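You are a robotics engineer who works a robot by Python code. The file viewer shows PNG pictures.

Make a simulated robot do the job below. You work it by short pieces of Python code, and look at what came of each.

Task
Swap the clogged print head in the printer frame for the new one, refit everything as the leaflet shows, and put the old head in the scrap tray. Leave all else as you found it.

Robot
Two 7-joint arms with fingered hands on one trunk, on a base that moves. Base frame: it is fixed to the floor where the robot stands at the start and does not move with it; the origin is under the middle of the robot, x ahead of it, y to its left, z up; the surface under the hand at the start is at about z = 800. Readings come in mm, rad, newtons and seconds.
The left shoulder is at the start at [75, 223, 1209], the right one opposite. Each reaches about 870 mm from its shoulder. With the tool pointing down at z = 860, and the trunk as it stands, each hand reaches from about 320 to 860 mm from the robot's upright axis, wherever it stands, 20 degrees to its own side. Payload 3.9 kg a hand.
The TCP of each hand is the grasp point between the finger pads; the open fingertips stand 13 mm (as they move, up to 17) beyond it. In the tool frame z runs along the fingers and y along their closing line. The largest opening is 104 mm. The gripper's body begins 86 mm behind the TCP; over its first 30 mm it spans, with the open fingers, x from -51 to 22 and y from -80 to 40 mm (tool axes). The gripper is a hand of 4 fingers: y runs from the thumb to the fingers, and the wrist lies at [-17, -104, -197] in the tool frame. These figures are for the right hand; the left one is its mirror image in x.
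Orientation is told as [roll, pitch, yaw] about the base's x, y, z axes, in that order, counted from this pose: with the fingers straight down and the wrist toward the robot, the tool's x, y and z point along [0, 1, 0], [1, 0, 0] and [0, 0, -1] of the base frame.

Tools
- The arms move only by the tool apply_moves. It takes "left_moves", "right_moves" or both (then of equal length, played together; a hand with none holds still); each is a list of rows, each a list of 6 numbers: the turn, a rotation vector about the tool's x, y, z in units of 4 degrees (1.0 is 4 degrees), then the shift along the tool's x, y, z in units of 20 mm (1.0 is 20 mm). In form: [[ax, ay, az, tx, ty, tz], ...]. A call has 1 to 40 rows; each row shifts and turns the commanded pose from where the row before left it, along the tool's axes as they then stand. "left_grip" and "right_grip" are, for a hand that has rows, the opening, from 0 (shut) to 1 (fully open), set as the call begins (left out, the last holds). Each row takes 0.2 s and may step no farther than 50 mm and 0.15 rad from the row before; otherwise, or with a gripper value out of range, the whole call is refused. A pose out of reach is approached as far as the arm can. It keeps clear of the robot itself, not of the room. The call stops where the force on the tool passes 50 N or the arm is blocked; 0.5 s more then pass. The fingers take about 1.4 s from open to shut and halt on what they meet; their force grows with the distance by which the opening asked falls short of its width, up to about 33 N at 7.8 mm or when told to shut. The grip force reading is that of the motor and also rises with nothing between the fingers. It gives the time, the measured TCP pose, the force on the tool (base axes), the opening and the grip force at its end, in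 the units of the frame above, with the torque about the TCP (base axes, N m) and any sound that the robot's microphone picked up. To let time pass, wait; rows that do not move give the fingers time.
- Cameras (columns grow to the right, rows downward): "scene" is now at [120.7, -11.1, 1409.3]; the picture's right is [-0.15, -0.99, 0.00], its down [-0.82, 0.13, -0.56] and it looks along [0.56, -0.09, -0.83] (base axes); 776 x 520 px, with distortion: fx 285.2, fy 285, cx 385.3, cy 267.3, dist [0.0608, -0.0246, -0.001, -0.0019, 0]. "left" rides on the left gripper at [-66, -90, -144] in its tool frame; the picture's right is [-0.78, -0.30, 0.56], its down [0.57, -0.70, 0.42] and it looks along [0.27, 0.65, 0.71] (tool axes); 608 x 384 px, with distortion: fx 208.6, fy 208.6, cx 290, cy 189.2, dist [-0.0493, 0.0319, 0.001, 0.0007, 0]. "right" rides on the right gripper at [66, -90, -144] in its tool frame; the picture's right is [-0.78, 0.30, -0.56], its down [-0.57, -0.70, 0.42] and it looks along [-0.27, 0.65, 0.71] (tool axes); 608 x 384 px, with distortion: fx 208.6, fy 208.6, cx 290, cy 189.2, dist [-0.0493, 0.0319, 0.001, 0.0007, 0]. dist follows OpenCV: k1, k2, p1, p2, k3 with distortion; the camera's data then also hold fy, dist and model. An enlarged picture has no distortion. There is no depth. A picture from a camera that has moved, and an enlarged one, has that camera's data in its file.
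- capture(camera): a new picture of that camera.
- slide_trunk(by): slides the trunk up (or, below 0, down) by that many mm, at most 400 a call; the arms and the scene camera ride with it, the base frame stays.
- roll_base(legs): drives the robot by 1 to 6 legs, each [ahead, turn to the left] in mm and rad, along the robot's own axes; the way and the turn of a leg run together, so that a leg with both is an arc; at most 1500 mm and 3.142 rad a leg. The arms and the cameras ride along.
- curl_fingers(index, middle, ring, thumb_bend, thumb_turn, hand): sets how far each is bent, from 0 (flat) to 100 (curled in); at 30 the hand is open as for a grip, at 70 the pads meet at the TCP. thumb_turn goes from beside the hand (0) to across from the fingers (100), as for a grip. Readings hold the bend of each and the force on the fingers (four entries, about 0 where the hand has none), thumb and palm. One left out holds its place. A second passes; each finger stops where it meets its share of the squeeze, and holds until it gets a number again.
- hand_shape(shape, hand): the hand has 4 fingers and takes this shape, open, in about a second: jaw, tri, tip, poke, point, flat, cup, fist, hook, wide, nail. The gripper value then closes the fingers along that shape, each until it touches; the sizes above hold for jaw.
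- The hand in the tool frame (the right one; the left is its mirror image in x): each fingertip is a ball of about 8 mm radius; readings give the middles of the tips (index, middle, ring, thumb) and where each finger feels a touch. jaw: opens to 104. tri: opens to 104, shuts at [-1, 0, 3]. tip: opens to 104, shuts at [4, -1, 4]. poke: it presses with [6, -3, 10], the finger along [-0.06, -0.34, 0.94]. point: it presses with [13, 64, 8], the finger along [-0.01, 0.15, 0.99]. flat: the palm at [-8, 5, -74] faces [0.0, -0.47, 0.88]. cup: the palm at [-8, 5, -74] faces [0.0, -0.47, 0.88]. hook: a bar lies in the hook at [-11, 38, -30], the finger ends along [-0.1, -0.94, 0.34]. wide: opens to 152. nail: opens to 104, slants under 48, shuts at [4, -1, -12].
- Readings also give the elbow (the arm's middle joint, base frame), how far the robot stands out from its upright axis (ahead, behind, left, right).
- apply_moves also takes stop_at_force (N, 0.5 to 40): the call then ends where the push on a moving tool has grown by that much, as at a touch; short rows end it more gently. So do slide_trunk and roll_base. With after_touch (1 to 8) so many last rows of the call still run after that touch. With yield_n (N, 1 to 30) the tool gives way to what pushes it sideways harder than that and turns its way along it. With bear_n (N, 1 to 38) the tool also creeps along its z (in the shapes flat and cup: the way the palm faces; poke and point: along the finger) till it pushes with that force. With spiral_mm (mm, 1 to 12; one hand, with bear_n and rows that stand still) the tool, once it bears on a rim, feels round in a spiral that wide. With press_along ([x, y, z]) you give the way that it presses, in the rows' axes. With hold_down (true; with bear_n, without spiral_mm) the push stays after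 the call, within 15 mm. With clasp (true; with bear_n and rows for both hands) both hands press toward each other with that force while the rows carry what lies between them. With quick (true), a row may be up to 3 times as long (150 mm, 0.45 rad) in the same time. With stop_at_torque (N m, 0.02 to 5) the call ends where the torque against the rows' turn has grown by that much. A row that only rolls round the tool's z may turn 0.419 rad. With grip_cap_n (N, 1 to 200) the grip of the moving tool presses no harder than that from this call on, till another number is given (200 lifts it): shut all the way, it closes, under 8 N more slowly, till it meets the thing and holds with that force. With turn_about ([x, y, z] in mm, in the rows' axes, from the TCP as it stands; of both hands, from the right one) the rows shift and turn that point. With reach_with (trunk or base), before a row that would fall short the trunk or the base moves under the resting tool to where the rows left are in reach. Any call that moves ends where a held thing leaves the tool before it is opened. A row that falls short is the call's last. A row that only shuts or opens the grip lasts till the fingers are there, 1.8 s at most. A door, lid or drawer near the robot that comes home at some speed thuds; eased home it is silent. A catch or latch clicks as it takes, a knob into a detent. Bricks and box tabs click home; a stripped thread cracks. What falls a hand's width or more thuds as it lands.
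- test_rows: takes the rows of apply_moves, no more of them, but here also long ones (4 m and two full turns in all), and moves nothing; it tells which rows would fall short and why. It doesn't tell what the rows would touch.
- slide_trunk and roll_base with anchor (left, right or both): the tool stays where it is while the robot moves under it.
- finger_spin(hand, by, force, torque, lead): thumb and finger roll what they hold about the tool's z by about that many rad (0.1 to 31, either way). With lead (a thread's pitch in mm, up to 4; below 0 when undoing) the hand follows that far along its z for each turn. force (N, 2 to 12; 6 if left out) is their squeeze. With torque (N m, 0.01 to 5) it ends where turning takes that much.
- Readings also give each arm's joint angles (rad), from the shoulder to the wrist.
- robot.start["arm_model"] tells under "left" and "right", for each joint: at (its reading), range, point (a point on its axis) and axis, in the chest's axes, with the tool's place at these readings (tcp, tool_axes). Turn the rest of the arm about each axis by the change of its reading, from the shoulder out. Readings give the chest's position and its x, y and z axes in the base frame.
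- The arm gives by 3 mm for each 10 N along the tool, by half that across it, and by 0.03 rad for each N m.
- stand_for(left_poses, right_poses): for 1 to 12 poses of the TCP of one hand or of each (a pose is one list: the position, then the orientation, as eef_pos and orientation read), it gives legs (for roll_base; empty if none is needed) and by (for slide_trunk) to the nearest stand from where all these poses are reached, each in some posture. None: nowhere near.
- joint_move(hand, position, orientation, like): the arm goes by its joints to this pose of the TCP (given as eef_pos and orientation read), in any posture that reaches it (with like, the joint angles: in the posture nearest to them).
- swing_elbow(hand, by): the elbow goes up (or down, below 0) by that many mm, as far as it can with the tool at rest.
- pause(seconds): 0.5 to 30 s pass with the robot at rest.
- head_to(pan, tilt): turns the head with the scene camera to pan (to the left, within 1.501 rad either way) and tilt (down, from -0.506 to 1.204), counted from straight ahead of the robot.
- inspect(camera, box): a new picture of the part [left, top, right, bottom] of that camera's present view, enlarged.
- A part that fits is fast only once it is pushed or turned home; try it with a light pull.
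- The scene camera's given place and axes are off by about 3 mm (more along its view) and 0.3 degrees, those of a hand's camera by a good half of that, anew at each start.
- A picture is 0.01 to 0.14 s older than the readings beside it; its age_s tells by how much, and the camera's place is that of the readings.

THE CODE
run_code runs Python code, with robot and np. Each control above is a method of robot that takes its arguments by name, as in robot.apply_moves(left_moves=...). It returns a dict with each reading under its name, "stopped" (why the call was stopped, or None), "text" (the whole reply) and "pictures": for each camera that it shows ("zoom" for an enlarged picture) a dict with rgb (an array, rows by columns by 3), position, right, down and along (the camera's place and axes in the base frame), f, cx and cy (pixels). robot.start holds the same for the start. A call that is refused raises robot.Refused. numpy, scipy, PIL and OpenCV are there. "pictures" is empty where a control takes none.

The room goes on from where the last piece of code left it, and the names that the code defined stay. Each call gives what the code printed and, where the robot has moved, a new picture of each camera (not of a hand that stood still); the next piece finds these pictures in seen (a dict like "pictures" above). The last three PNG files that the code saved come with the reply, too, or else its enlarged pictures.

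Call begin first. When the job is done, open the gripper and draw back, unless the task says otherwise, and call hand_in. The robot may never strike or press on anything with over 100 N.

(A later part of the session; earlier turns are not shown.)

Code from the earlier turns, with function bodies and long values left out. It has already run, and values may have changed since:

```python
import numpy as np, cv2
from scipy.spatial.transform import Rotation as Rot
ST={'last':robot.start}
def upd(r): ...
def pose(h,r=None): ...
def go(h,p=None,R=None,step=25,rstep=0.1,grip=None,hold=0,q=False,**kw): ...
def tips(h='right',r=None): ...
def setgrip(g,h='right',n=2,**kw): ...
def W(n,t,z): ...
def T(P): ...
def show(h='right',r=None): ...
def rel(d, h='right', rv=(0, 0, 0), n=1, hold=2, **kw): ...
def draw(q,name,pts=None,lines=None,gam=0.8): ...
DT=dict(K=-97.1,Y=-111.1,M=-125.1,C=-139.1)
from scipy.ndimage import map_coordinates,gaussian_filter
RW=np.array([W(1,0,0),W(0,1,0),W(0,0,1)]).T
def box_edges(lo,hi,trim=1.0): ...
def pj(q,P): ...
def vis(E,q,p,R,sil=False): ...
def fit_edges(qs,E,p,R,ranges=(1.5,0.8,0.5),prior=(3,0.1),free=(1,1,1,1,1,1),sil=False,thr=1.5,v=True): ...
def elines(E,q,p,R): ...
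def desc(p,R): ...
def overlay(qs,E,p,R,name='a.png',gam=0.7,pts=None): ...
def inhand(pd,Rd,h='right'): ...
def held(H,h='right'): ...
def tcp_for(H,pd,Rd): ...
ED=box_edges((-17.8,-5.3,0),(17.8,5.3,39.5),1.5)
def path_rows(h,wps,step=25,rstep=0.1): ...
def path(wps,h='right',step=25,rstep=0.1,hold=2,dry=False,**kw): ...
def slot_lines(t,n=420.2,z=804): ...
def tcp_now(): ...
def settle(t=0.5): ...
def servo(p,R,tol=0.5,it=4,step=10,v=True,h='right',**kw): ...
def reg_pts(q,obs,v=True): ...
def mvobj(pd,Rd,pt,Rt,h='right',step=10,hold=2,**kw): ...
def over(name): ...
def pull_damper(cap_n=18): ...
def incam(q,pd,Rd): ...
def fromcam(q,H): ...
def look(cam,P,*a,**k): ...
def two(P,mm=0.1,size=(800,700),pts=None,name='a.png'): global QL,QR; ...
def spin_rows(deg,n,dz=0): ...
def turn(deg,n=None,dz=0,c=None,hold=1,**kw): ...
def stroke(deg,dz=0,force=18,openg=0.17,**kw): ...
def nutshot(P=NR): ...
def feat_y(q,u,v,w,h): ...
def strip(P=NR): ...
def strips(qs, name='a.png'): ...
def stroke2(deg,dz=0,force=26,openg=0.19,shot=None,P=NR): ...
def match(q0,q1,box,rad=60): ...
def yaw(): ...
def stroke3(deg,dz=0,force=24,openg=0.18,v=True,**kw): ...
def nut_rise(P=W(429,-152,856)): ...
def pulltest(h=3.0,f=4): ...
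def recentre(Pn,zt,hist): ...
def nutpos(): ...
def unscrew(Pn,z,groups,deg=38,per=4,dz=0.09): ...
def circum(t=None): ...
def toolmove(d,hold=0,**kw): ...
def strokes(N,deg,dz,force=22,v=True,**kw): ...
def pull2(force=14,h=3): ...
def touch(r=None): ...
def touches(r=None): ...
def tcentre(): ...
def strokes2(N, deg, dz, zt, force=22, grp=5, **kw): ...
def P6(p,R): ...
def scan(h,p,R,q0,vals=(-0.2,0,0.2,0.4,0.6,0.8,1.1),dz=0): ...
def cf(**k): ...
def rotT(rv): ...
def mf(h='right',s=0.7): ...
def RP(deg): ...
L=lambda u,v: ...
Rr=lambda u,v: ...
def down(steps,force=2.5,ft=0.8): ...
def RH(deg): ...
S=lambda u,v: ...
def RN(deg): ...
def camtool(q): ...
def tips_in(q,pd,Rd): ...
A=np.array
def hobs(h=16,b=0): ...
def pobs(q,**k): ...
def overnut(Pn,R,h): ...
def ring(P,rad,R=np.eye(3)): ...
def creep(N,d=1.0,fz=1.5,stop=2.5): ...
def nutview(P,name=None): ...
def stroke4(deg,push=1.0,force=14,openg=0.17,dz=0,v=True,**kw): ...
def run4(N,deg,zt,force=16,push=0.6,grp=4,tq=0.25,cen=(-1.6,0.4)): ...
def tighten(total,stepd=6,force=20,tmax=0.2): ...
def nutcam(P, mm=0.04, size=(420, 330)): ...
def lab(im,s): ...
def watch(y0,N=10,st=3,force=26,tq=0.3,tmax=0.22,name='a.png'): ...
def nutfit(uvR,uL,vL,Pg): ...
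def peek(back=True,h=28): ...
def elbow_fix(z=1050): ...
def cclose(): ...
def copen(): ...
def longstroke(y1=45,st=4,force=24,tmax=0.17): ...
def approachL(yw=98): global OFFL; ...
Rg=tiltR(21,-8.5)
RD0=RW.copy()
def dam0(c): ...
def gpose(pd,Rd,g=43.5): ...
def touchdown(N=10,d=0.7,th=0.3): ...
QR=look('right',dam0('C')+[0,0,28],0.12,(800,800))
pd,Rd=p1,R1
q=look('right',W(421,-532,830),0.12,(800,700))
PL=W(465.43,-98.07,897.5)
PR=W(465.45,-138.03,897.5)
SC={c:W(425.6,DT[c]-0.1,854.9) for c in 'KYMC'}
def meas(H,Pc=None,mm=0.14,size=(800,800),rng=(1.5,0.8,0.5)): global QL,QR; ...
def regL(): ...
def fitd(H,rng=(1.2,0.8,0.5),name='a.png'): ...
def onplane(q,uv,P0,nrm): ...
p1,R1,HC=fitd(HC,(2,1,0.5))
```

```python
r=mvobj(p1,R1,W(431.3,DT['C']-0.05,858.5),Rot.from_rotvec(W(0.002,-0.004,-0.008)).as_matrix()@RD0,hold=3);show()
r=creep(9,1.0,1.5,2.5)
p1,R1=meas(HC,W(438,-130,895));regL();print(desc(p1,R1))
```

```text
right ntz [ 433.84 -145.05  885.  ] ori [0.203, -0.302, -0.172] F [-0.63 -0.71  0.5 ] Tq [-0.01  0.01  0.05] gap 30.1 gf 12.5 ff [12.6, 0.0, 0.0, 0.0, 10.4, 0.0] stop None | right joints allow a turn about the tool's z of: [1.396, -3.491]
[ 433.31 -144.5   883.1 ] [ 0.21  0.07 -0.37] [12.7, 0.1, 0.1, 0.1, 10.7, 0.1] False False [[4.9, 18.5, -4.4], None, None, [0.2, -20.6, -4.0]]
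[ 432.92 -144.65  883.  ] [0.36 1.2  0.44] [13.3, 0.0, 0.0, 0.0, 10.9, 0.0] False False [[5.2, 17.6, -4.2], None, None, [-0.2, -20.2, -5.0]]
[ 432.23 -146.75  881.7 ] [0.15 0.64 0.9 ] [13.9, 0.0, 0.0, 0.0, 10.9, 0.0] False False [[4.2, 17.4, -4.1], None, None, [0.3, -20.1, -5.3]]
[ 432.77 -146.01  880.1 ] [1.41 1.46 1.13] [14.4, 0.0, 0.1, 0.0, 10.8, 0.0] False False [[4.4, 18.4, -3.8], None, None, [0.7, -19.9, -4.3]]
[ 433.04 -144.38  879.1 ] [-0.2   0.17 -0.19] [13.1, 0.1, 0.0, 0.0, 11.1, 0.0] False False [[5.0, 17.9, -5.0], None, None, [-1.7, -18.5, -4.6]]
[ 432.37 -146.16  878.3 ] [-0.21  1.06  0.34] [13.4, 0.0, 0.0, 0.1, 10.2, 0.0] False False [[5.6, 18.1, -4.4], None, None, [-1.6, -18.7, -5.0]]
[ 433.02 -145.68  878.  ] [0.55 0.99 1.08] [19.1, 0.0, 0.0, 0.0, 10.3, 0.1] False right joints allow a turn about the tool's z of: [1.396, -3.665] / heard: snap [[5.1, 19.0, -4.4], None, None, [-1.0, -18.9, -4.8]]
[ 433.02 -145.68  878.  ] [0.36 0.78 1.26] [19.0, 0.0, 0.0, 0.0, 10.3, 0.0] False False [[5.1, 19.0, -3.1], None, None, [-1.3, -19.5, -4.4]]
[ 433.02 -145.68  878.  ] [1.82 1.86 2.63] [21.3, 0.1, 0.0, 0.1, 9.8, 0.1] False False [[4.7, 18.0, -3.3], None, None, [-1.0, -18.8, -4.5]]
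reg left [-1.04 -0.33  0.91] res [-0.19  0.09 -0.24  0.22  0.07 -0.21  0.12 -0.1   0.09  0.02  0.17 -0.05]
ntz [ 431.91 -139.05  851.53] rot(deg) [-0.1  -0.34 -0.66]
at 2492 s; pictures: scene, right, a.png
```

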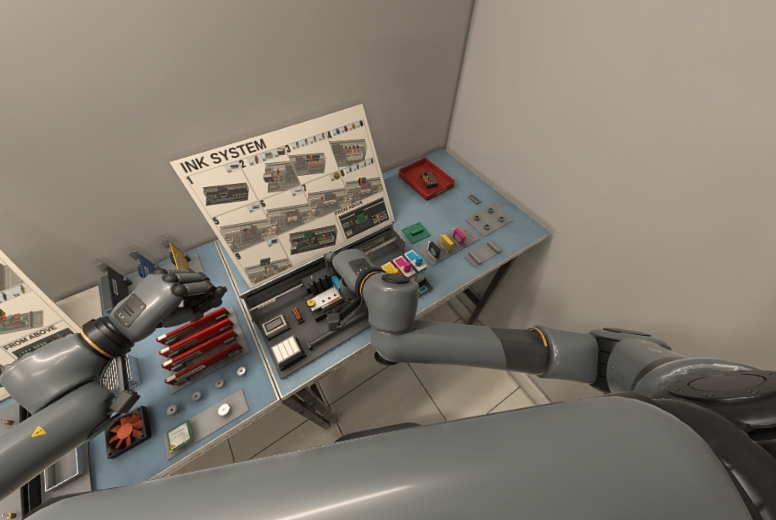

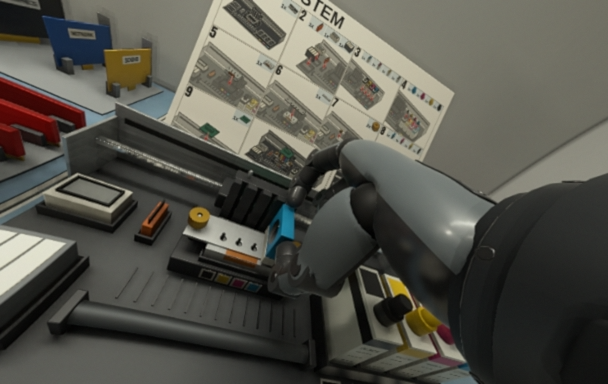

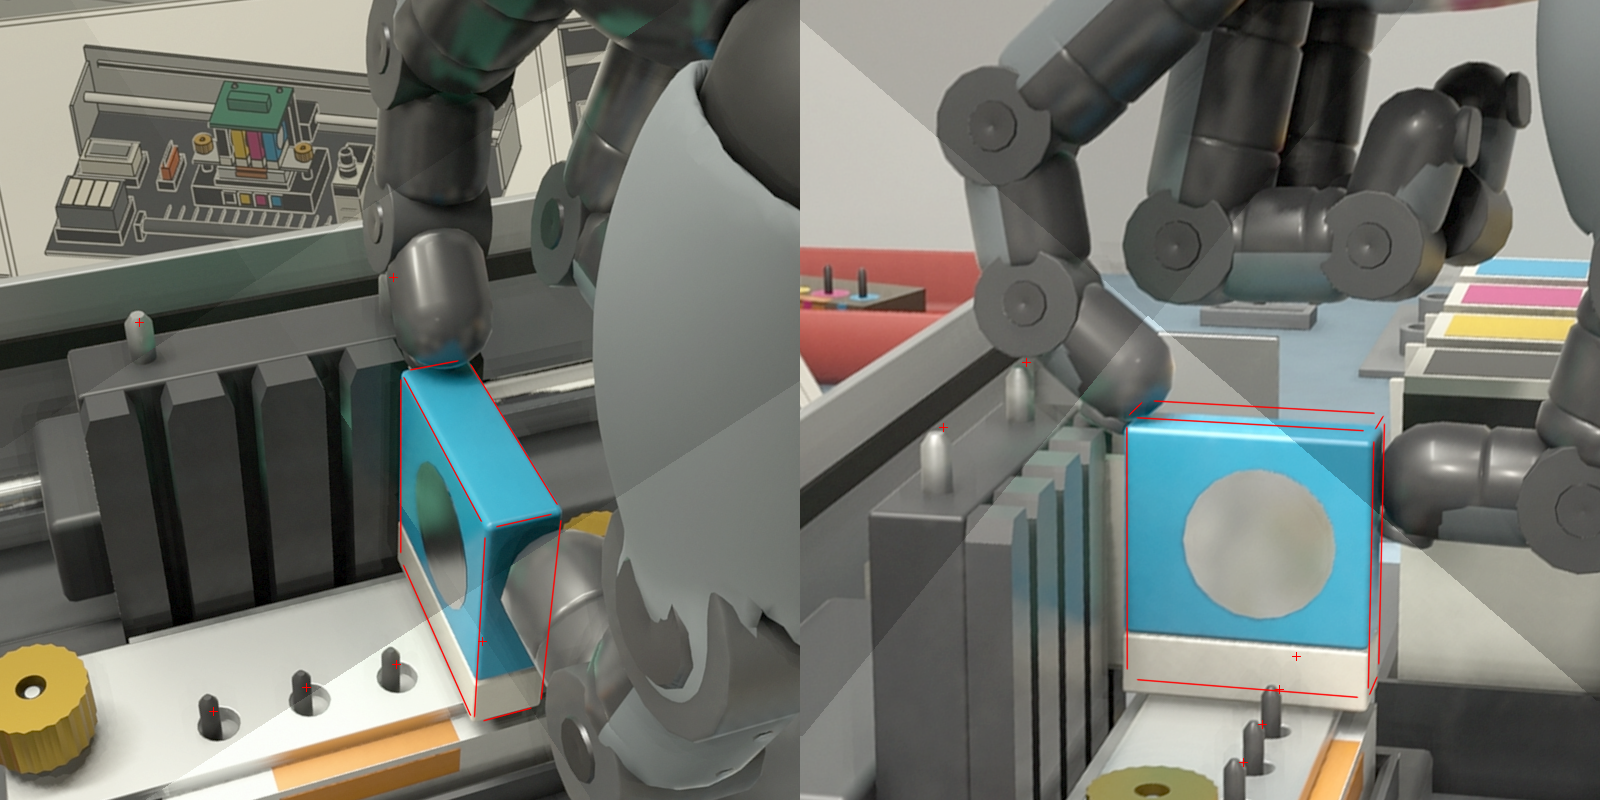

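```python
reg_pts(QR,[(PL,(138,315)),(SC['K'],(208,704)),(SC['Y'],(301,679)),(SC['M'],(390,656))])
p1,R1,_=fitd(HC,(2,1,0.5),name='b.png')
r=rel((0,0,1.5),hold=2);show()
r=setgrip(0.385,n=4);show();print(touches())
r=rel((0,0,8),n=4,hold=1,stop_at_force=3);show();print(touches())
if not r['stopped']:
    r=rel((0,0,45),n=6,hold=2,stop_at_force=4);show()
QR=look('right',W(438,-130,895),0.14,(800,800));QL=look('left',W(438,-130,895),0.14,(800,800));regL()
overlay([QR,QL],ED,p1,R1)
```

```text
reg right [-1.47 -0.28 -0.19] res [-0.41  0.11  0.16 -0.16  0.11  0.03  0.15  0.04]
pred ntz [ 430.44 -139.32  851.34] rot(deg) [-0.1  -0.34 -0.66]
edge fit n 383 median mm 0.115
fit  ntz [ 431.2  -139.23  850.61] rot(deg) [ 0.52 -0.58 -0.34]
right ntz [ 433.02 -145.68  878.  ] ori [0.201, -0.303, -0.17] F [0.84 1.93 1.  ] Tq [-0.08 -0.05  0.04] gap 29.8 gf 13.0 ff [20.5, 0.0, 0.0, 0.1, 9.5, 0.1] stop None | right joints allow a turn about the tool's z of: [1.396, -3.665]
right ntz [ 432.21 -146.53  878.6 ] ori [0.203, -0.303, -0.172] F [ 0.2 -0.3  0.8] Tq [-0.01  0.02  0.01] gap 40.6 gf 0.1 ff [0.4, 0.0, 0.1, 0.1, 0.0, 0.0] stop None | right joints allow a turn about the tool's z of: [1.396, -3.665]
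[[5.0, 24.0, -5.2], None, None, None]
right ntz [ 433.88 -145.95  886.  ] ori [0.203, -0.301, -0.172] F [ 0.34 -0.47 -0.6 ] Tq [-0.01  0.    0.02] gap 39.6 gf 0.1 ff [0.0, 0.0, 0.0, 0.1, 0.0, 0.0] stop None | right joints allow a turn about the tool's z of: [1.396, -3.491]
[None, None, None, None]
right ntz [ 431.91 -147.49  930.7 ] ori [0.203, -0.303, -0.172] F [-0.94  0.08  0.2 ] Tq [ 0.02 -0.01  0.  ] gap 39.5 gf 0.1 ff [0.1, 0.0, 0.0, 0.0, 0.0, 0.0] stop None | right joints allow a turn about the tool's z of: [1.222, -1.396]
reg left [-1.04 -0.32  0.91] res [-0.19  0.11 -0.23  0.21  0.07 -0.19  0.12 -0.09  0.09  0.02  0.17 -0.07]
at 2498 s; pictures: scene, right, b.png, a.png
```

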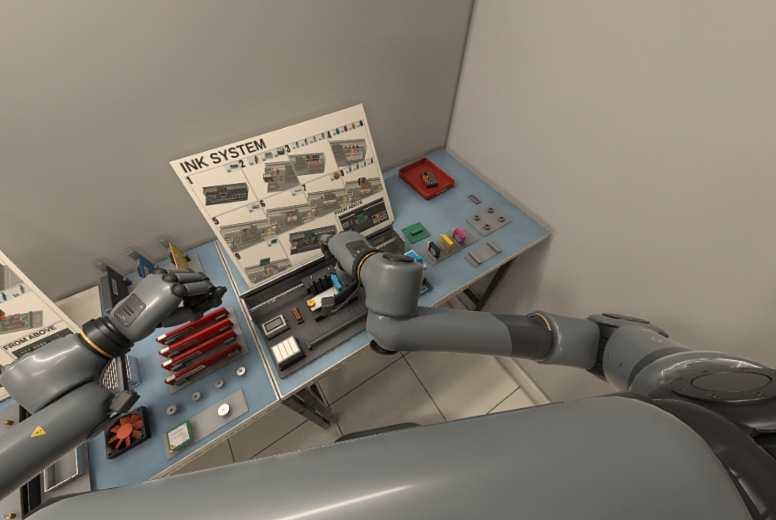

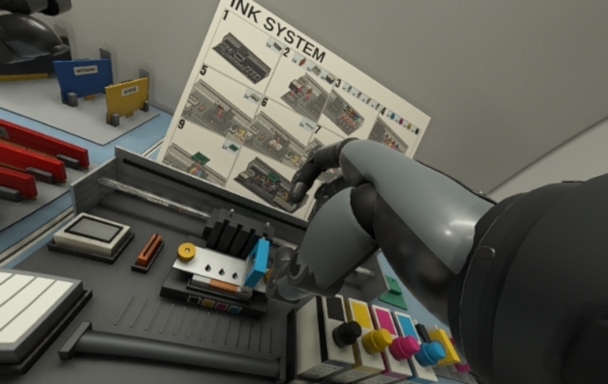

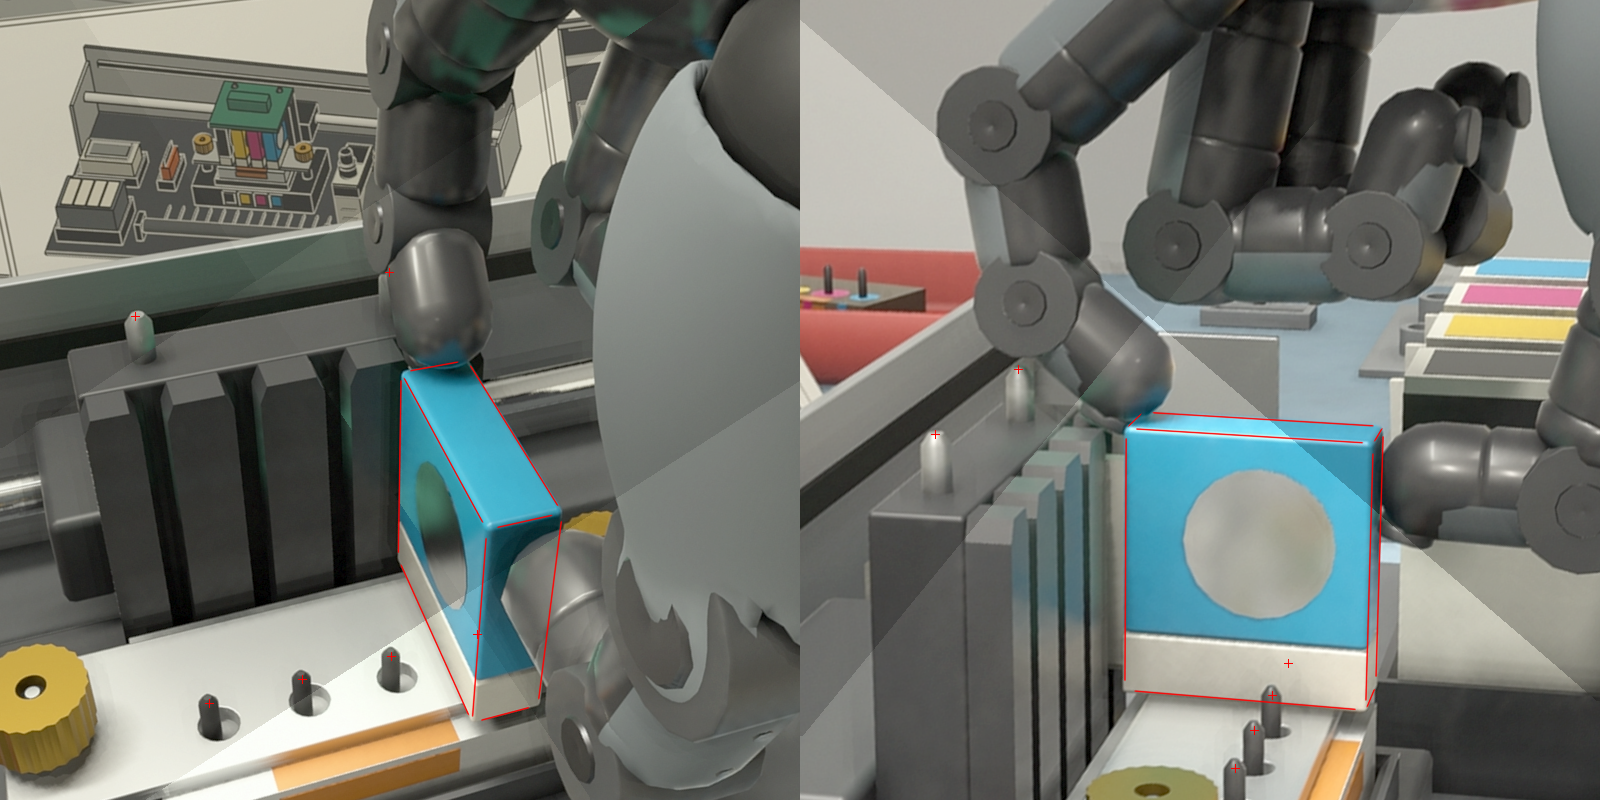

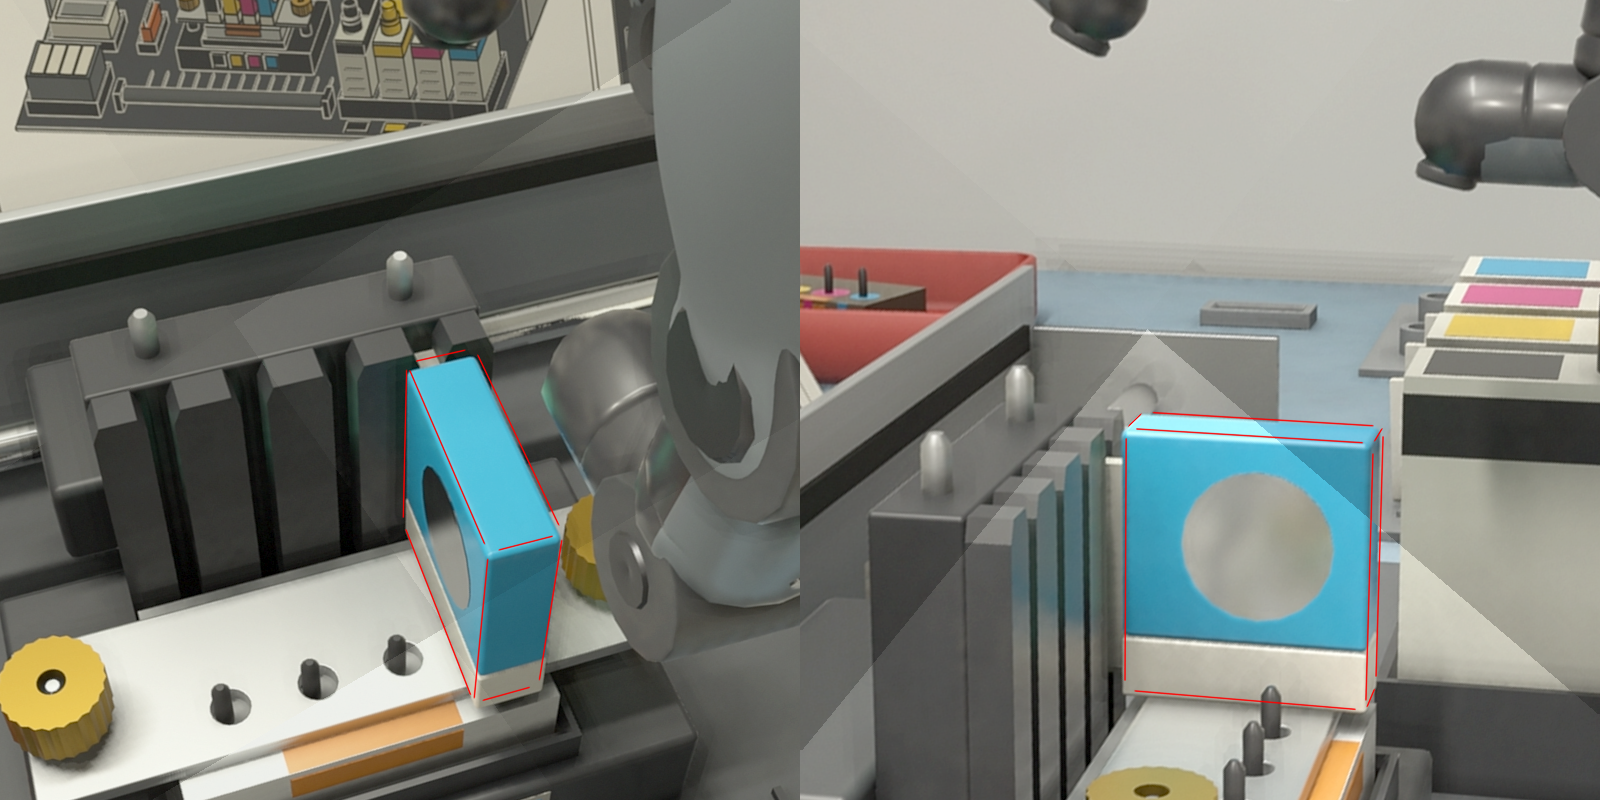

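```python
def to_rack(c):
    global pd,Rd,q
    p,R=pose('right')
    pg,Rr=gpose(dam0(c)+W(0.9,0,-0.5),RD0)
    up=p.copy();up[2]=max(p[2],950);pa=pg.copy();pa[2]=950
    r=path([(up,R),(pa,Rr),(pg+A([0,0,32]),Rr)],step=22,right_grip=0.43)
    q=look('right',dam0(c)+A([0,0,25]),0.12,(800,700))
    pd,Rd=dam0(c)+W(0.9,0,-0.5),RD0
    overlay([q],ED,pd,Rd)
to_rack('M')
print(ST['last'].get('right_elbow'))
```

```text
right ntz [ 421.42 -494.24  861.  ] ori [0.054, -0.354, -0.159] F [-0.04  0.67  0.2 ] Tq [0.01 0.02 0.  ] gap 43.2 gf 0.1 ff [0.0, 0.1, 0.0, 0.0, 0.0, 0.1] stop None | right joints allow a turn about the tool's z of: [2.967, -5.585]
[117.6, -482.8, 1093.6]
at 2503 s; pictures: scene, right, a.png
```

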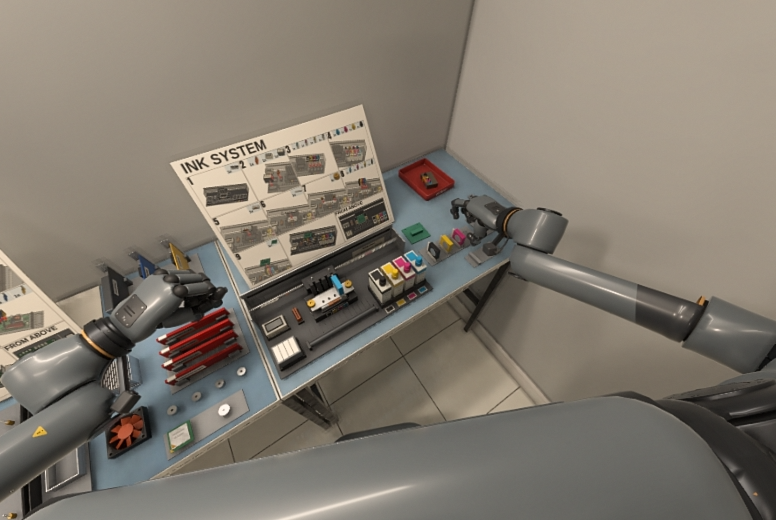

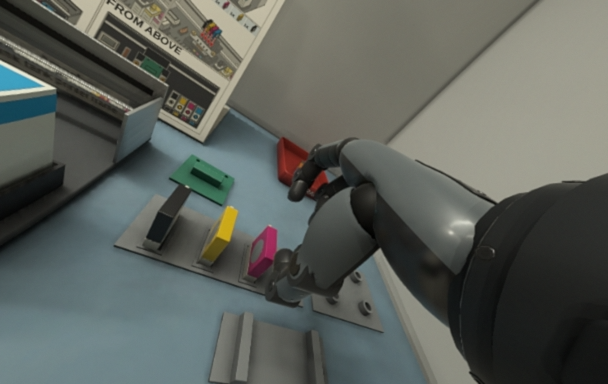

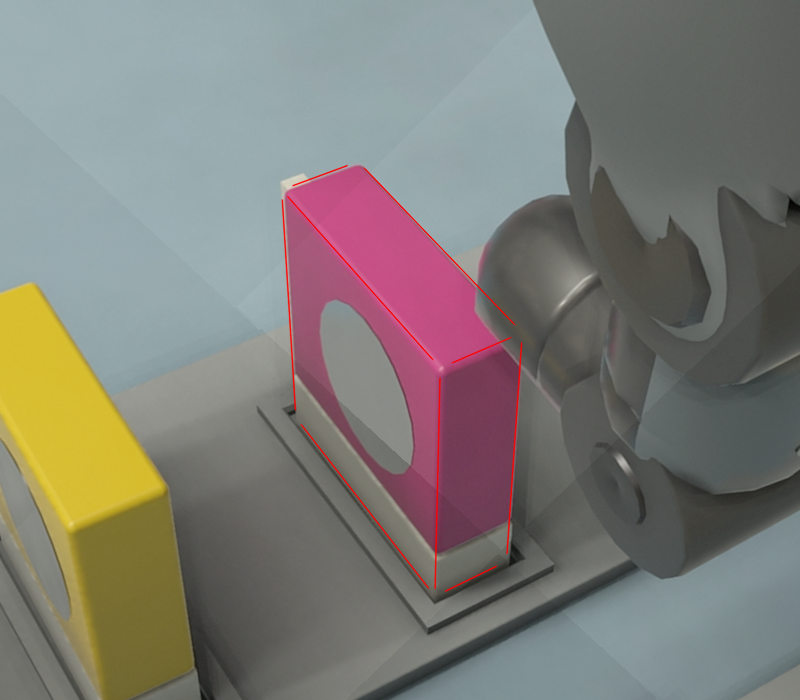

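```python
def refit(rng=(1.5,0.8,0.5)):
    global q,pd,Rd
    q=look('right',pd+A([0,0,25]),0.12,(800,700))
    pd,Rd=fit_edges([q],ED,pd,Rd,ranges=rng,free=(1,1,0,0,0,1))
    pt_,Rt_=camtool(q);x=Rd.T@(pt_-pd);print(desc(pd,Rd),'tool in damper',x);overlay([q],ED,pd,Rd);return x
def straddle(goal=(1.0,-3.4,26.3)):
    x=refit()
    Rr=Rd@RW.T@Rg;p,R=pose('right')
    r=go('right',p+Rd@(A(goal)+A([0,0,5])-x),Rr,step=5,hold=2,q=True,stop_at_force=2.5);show();print(touches())
    x=refit()
    r=rel(T(Rd@(A(goal)-x)),n=3,hold=3,stop_at_force=2.5);show();print(touches())
    return refit()
x=straddle()
```

```text
edge fit n 202 median mm 0.113
ntz [ 420.02 -490.29  802.  ] rot(deg) [ 0.    0.   -0.33] tool in damper [ 2.05 -3.98 59.66]
right ntz [ 420.71 -493.61  833.3 ] ori [0.06, -0.368, -0.16] F [ 0.08  0.18 -0.6 ] Tq [ 0.02  0.01 -0.02] gap 43.2 gf 0.0 ff [0.0, 0.1, 0.0, 0.0, 0.0, 0.0] stop None | right joints allow a turn about the tool's z of: [3.84, -5.411]
[None, None, None, None]
edge fit n 185 median mm 0.134
ntz [ 420.65 -489.45  802.  ] rot(deg) [ 0.    0.   -0.16] tool in damper [ 1.22 -4.02 30.3 ]
right ntz [ 418.88 -492.05  829.7 ] ori [0.06, -0.368, -0.16] F [0.06 0.63 0.2 ] Tq [ 0.02 -0.04  0.01] gap 43.2 gf 0.2 ff [0.0, 0.0, 0.2, 0.1, 0.0, 0.0] stop None | right joints allow a turn about the tool's z of: [3.84, -5.411]
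[None, None, None, None]
edge fit n 92 median mm 0.068
ntz [ 419.26 -489.85  802.  ] rot(deg) [ 0.    0.   -0.66] tool in damper [ 2.44 -4.53 27.21]
at 2506 s; pictures: scene, right, a.png
```

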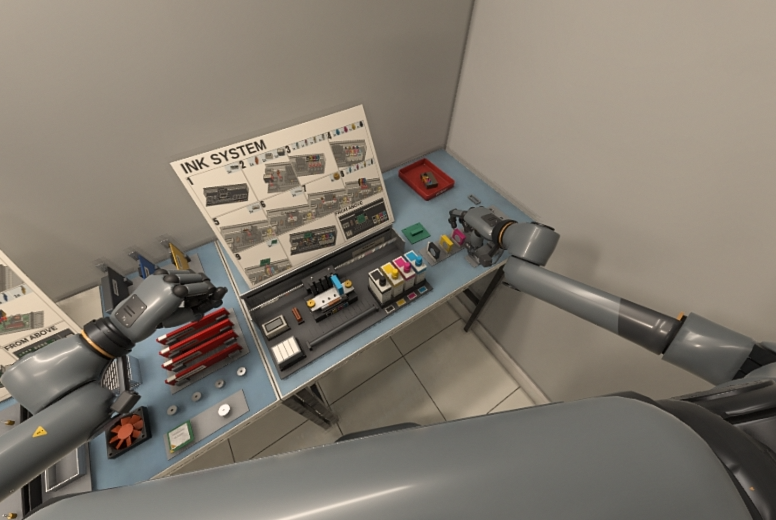

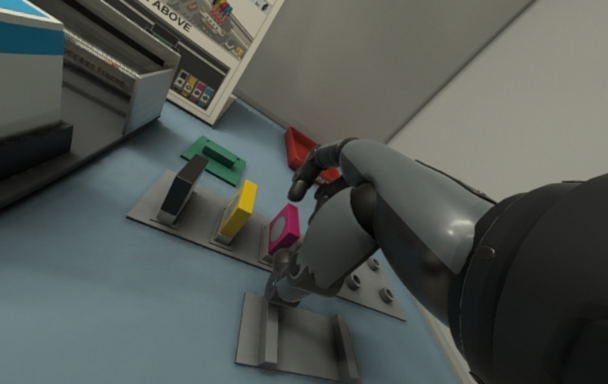

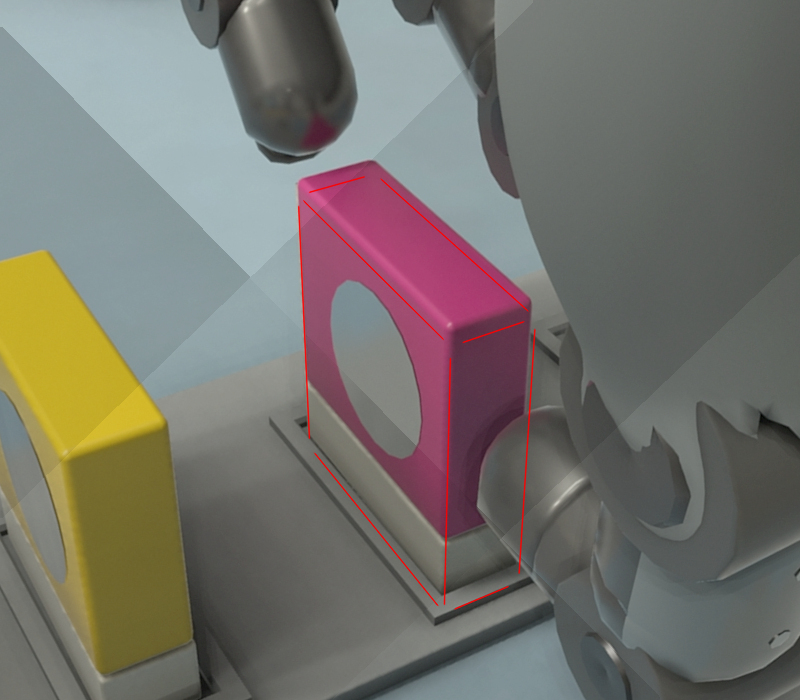

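```python
def coarse(q,p,R,E=ED,rng=4.0):
    g=gaussian_filter(255*(q['rgb']/255.)**0.7,(1.5,1.5,0));gy,gx=np.gradient(g,axis=(0,1))
    U=[];N=[]
    for a,b in vis(E,q,p,R,False):
        X=np.linspace(a,b,max(2,int(np.linalg.norm(b-a))));uv=pj(q,p+X@R.T);d=uv[-1]-uv[0]
        if np.linalg.norm(d)<4: continue
        d/=np.linalg.norm(d);U+=list(uv);N+=[[-d[1],d[0]]]*len(uv)
    U=np.array(U);N=np.array(N);sc=np.linalg.norm(p-q['position'])/q['f'];k=int(rng/sc);best=(-1,0,0)
    for du in range(-k,k+1):
        for dv in range(-k,k+1):
            u=np.clip((U[:,0]+du).round().astype(int),0,g.shape[1]-1);v=np.clip((U[:,1]+dv).round().astype(int),0,g.shape[0]-1)
            s=np.minimum(np.linalg.norm(gx[v,u]*N[:,:1]+gy[v,u]*N[:,1:],axis=1),6).mean()
            if s>best[0]: best=(s,du,dv)
    return p+(q['right']*best[1]+q['down']*best[2])*sc
def refit(new=True):
    global q,pd,Rd
    if new: q=look('right',pd+A([0,0,25]),0.12,(800,700))
    p_=coarse(q,pd,Rd)
    pd,Rd=fit_edges([q],ED,p_,Rd,ranges=(0.8,0.5),free=(1,1,1,0,0,1),prior=(1.5,0.05))
    pt_,Rt_=camtool(q);x=Rd.T@(pt_-pd);print(desc(pd,Rd),'tool in damper',x);overlay([q],ED,pd,Rd);return x
pd=W(420.3,-490,802)
x=refit(False)
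```

```text
edge fit n 187 median mm 0.104
ntz [ 419.58 -489.98  803.64] rot(deg) [ 0.   0.  -0.5] tool in damper [ 2.11 -4.42 25.57]
at 2506 s; pictures: a.png
```

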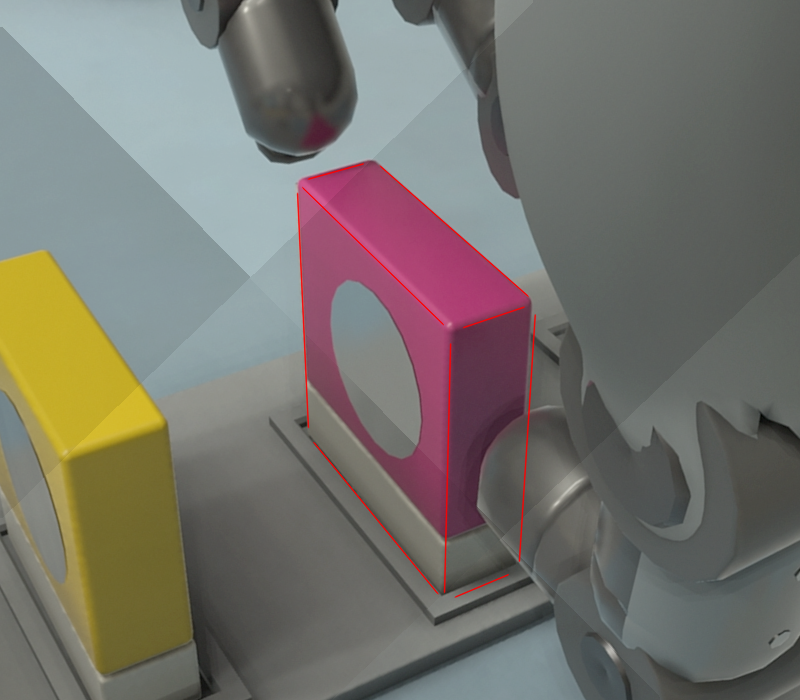

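```python
r=rel((0,0.5,0.7),hold=2);show()
def grab():
    global q,p1,R1
    r=setgrip(0.0,n=6,grip_cap_n=8);show();print(touches())
    r=setgrip(0.0,n=3,grip_cap_n=12);show();print(touches())
    for i in range(5):
        r=rel((0,0,1.8),hold=2);show();print(touches())
        if r['right_finger_gap']<28.5: break
    q=look('right',pd+A([0,0,32]),0.12,(800,700))
    pt_,Rt_=camtool(q);p_=pt_-Rd@A([2.2,-4.5,27.5]);p_=coarse(q,p_,Rd)
    p1,R1=fit_edges([q],ED,p_,Rd,ranges=(1.5,0.8,0.5),prior=(1.5,0.08))
    print(desc(p1,R1),'tool in damper',R1.T@(pt_-p1));overlay([q],ED,p1,R1)
    return (Rt_.T@(p1-pt_),Rt_.T@R1)
HM2=grab()
```

```text
right ntz [ 421.32 -492.46  829.6 ] ori [0.06, -0.368, -0.16] F [ 0.1  -1.02 -0.5 ] Tq [-0.01  0.01  0.01] gap 43.2 gf 0.1 ff [0.1, 0.1, 0.1, 0.1, 0.0, 0.1] stop None | right joints allow a turn about the tool's z of: [3.84, -5.411]
right ntz [ 421.35 -492.14  830.4 ] ori [0.06, -0.368, -0.16] F [0.83 0.4  2.6 ] Tq [ 0.02 -0.03 -0.03] gap 31.3 gf 8.2 ff [9.9, 0.0, 0.0, 0.0, 7.3, 0.0] stop None | right joints allow a turn about the tool's z of: [3.84, -5.411]
[[6.1, 18.8, -4.7], None, None, [4.6, -21.2, -3.7]]
right ntz [ 421.35 -492.14  830.7 ] ori [0.06, -0.368, -0.16] F [1.41 0.48 3.4 ] Tq [ 0.05  0.03 -0.02] gap 30.6 gf 11.7 ff [11.5, 0.1, 0.0, 0.0, 9.1, 0.0] stop None | right joints allow a turn about the tool's z of: [3.84, -5.411]
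[[4.5, 18.9, -3.9], None, None, [5.3, -21.1, -3.8]]
right ntz [ 420.8 -491.9  831.4] ori [0.06, -0.367, -0.16] F [1.16 0.91 2.1 ] Tq [ 0.02 -0.03 -0.01] gap 30.2 gf 12.1 ff [11.6, 0.0, 0.1, 0.0, 8.7, 0.0] stop None | right joints allow a turn about the tool's z of: [3.84, -5.411]
[[5.0, 18.5, -4.5], None, None, [5.4, -21.4, -4.4]]
right ntz [ 419.73 -492.09  833.6 ] ori [0.06, -0.367, -0.16] F [-0.31  0.03 -0.2 ] Tq [-0.01 -0.01  0.  ] gap 29.6 gf 12.3 ff [10.4, 0.0, 0.1, 0.0, 9.7, 0.0] stop None | right joints allow a turn about the tool's z of: [3.84, -5.411]
[[4.8, 17.1, -3.4], None, None, [2.3, -19.5, -4.2]]
right ntz [ 420.78 -492.44  834.3 ] ori [0.06, -0.368, -0.16] F [ 0.2 -0.3 -1.2] Tq [-0.04  0.01 -0.03] gap 29.6 gf 12.6 ff [10.4, 0.1, 0.0, 0.0, 9.5, 0.1] stop None | right joints allow a turn about the tool's z of: [3.84, -5.411]
[[5.1, 17.4, -3.6], None, None, [1.1, -19.7, -4.6]]
right ntz [ 419.55 -491.25  837.  ] ori [0.06, -0.368, -0.16] F [ 0.34  0.29 -0.2 ] Tq [-0.04 -0.02 -0.01] gap 29.6 gf 11.6 ff [10.4, 0.1, 0.0, 0.0, 9.4, 0.0] stop None | right joints allow a turn about the tool's z of: [3.84, -5.411]
[[4.9, 16.8, -3.4], None, None, [1.9, -20.2, -3.7]]
right ntz [ 421.08 -491.26  838.5 ] ori [0.06, -0.368, -0.16] F [0.06 0.63 0.  ] Tq [ 0.01 -0.05  0.02] gap 29.6 gf 12.4 ff [10.4, 0.0, 0.0, 0.0, 9.5, 0.1] stop None | right joints allow a turn about the tool's z of: [3.84, -5.411]
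[[4.8, 17.1, -3.7], None, None, [2.4, -19.1, -4.2]]
edge fit n 174 median mm 0.12
ntz [ 420.89 -490.57  808.25] rot(deg) [-0.43 -1.4  -0.93] tool in damper [ 1.49 -2.39 29.86]
at 2513 s; pictures: scene, right, a.png
```

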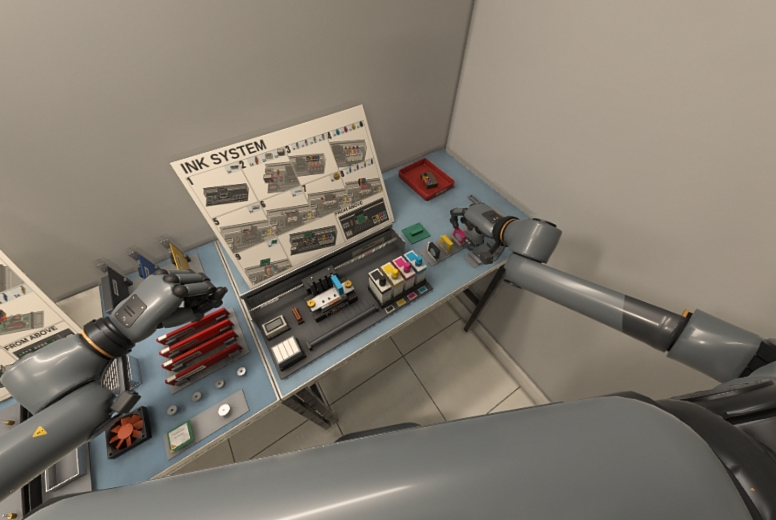

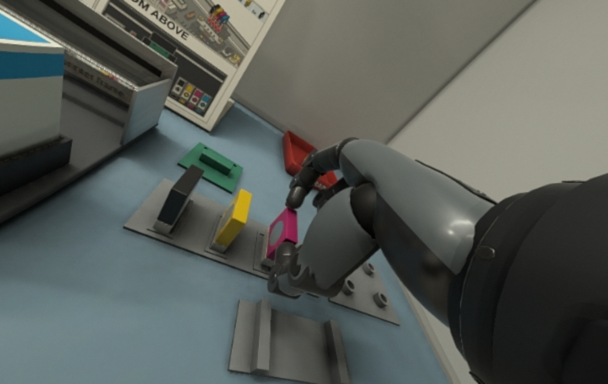

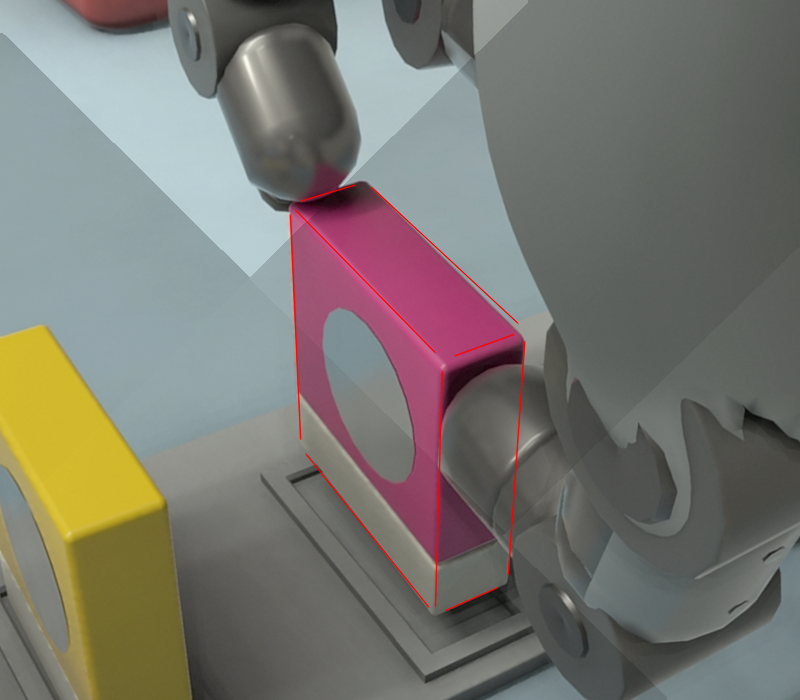

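```python
r=upd(robot.pause(seconds=8));show();print(touches(),tips()[[0,3]])
q=look('right',pd+A([0,0,32]),0.08,(900,900))
pt_,Rt_=camtool(q);p_,R_=pt_+Rt_@HM2[0],Rt_@HM2[1]
p1,R1=fit_edges([q],ED,p_,R_,ranges=(1.5,0.8,0.5),prior=(1.5,0.08))
print(desc(p1,R1),'tool in damper',R1.T@(pt_-p1));overlay([q],ED,p1,R1)
print('balls',(R1.T@((pt_+tips()@Rt_.T)-p1).T).T)
draw(q,'b.png',gam=0.7)
```

```text
right ntz [ 421.08 -491.26  838.4 ] ori [0.06, -0.368, -0.16] F [ 0.59 -0.15  0.  ] Tq [ 0.    0.03 -0.03] gap 29.6 gf 11.9 ff [12.2, 0.1, 0.0, 0.0, 11.0, 0.1] stop None | 
[[6.7, 16.5, -4.4], None, None, [-2.0, -19.5, -4.1]] [[  9.9  22.2 -10.9]
 [  0.8 -26.6 -11.4]]
edge fit n 167 median mm 0.034
ntz [ 421.41 -489.57  808.28] rot(deg) [-0.43 -3.36 -1.93] tool in damper [ 2.1  -3.23 29.67]
balls [[ 20.79   3.74  47.32]
 [-18.   -14.4   82.76]
 [-26.06 -33.9   88.93]
 [-26.46   0.55  32.46]]
at 2521 s; pictures: scene, a.png, b.png
```

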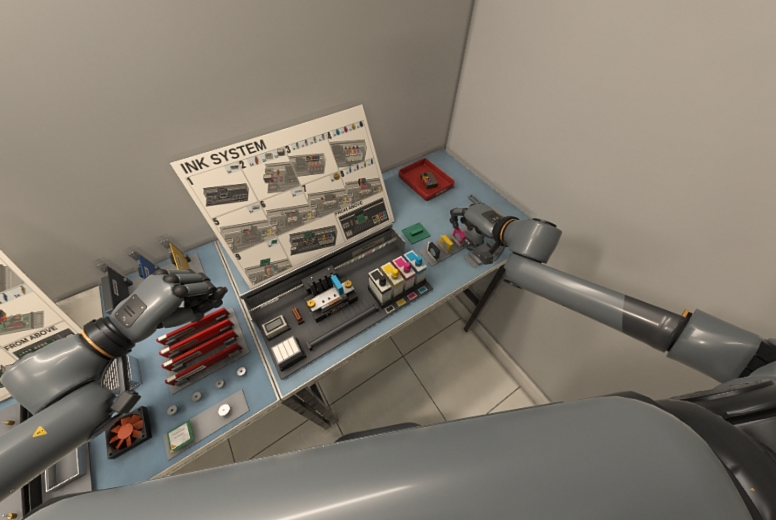

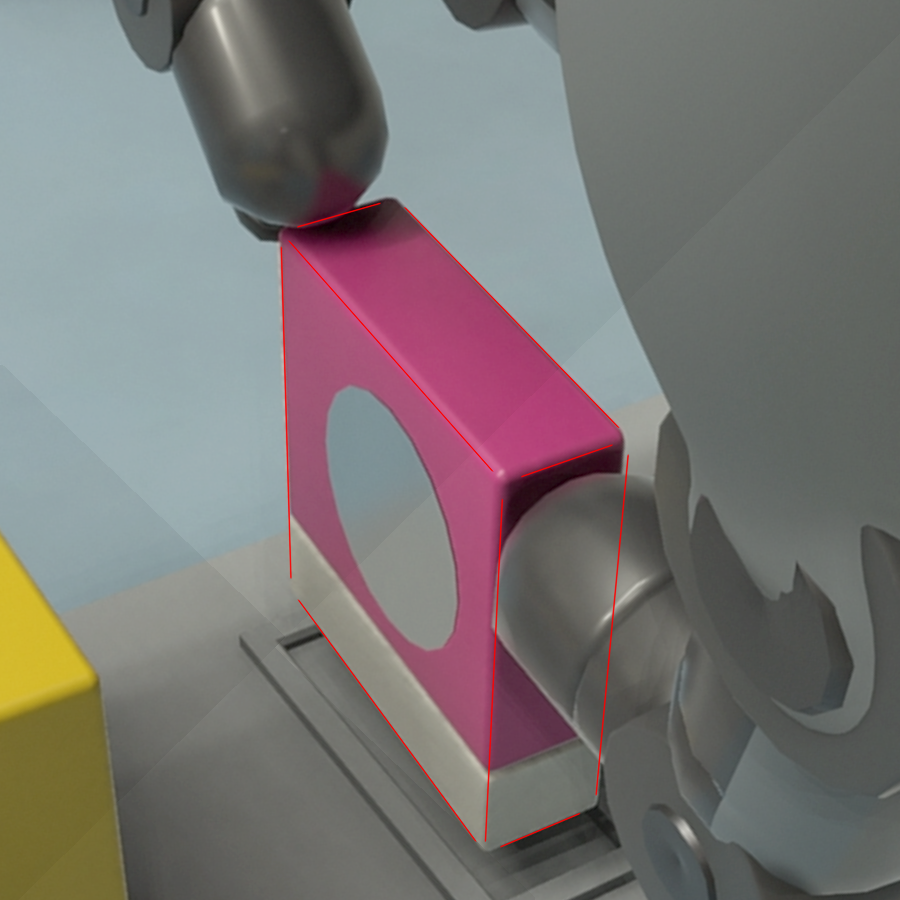

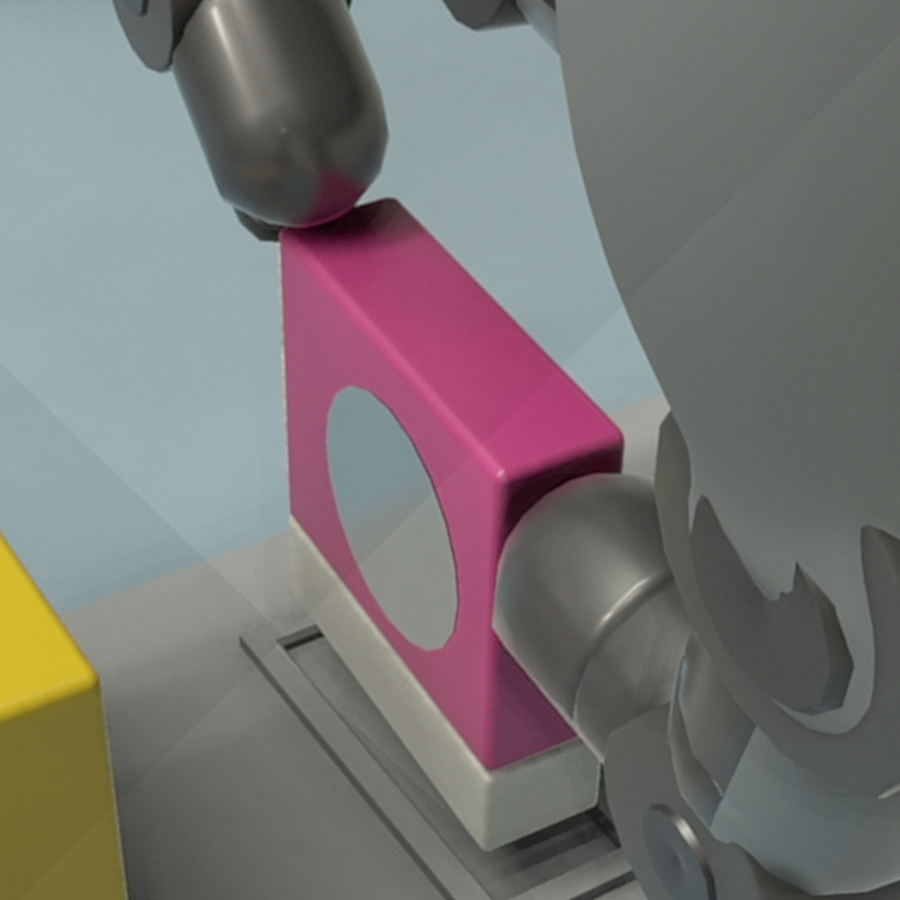

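```python
HM2=(Rt_.T@(p1-pt_),Rt_.T@R1)
def carry(H,c):
    p,R=pose('right')
    pa=p.copy();pa[2]=959
    pb,Rb=tcp_for(H,W(428,DT[c],930),RD0)
    r=path([(pa,R)],step=12);print(touches())
    if r['right_finger_gap']<28.5: return
    r=path([(pb,Rb)],step=14);print(touches())
    pb,Rb=tcp_for(H,W(429.5,DT[c],900),RD0)
    r=go('right',pb,Rb,step=8,hold=3,q=True,stop_at_force=4);show()
    return meas(H,W(438,-130,895))
p1,R1=carry(HM2,'M');regL();print(desc(p1,R1))
```

```text
right ntz [ 418.67 -491.52  960.2 ] ori [0.06, -0.368, -0.16] F [ 0.81 -0.14 -0.2 ] Tq [-0.01  0.    0.02] gap 29.6 gf 11.9 ff [12.9, 0.0, 0.0, 0.0, 10.7, 0.1] stop None | right joints allow a turn about the tool's z of: [2.269, -0.349]
[[7.0, 16.9, -4.0], None, None, [-2.0, -20.3, -4.7]]
right ntz [ 432.45 -129.18  959.5 ] ori [0.06, -0.313, -0.131] F [ 0.13 -0.71  0.4 ] Tq [-0.01  0.02  0.02] gap 29.6 gf 11.9 ff [11.6, 0.0, 0.0, 0.0, 9.7, 0.1] stop None | right joints allow a turn about the tool's z of: [0.873, -4.887]
[[6.0, 17.6, -4.2], None, None, [-1.2, -19.9, -5.4]]
right ntz [ 433.49 -127.78  928.1 ] ori [0.058, -0.305, -0.13] F [-1.05 -0.41 -0.5 ] Tq [-0.02 -0.04  0.  ] gap 29.6 gf 12.2 ff [11.5, 0.0, 0.0, 0.1, 9.7, 0.0] stop None | right joints allow a turn about the tool's z of: [1.047, -5.061]
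reg left [-1.04 -0.32  0.91] res [-0.19  0.11 -0.23  0.21  0.07 -0.19  0.12 -0.09  0.09  0.02  0.17 -0.07]
ntz [ 430.69 -126.24  898.71] rot(deg) [-0.03  0.21 -0.25]
at 2532 s; pictures: scene, right, a.png
```

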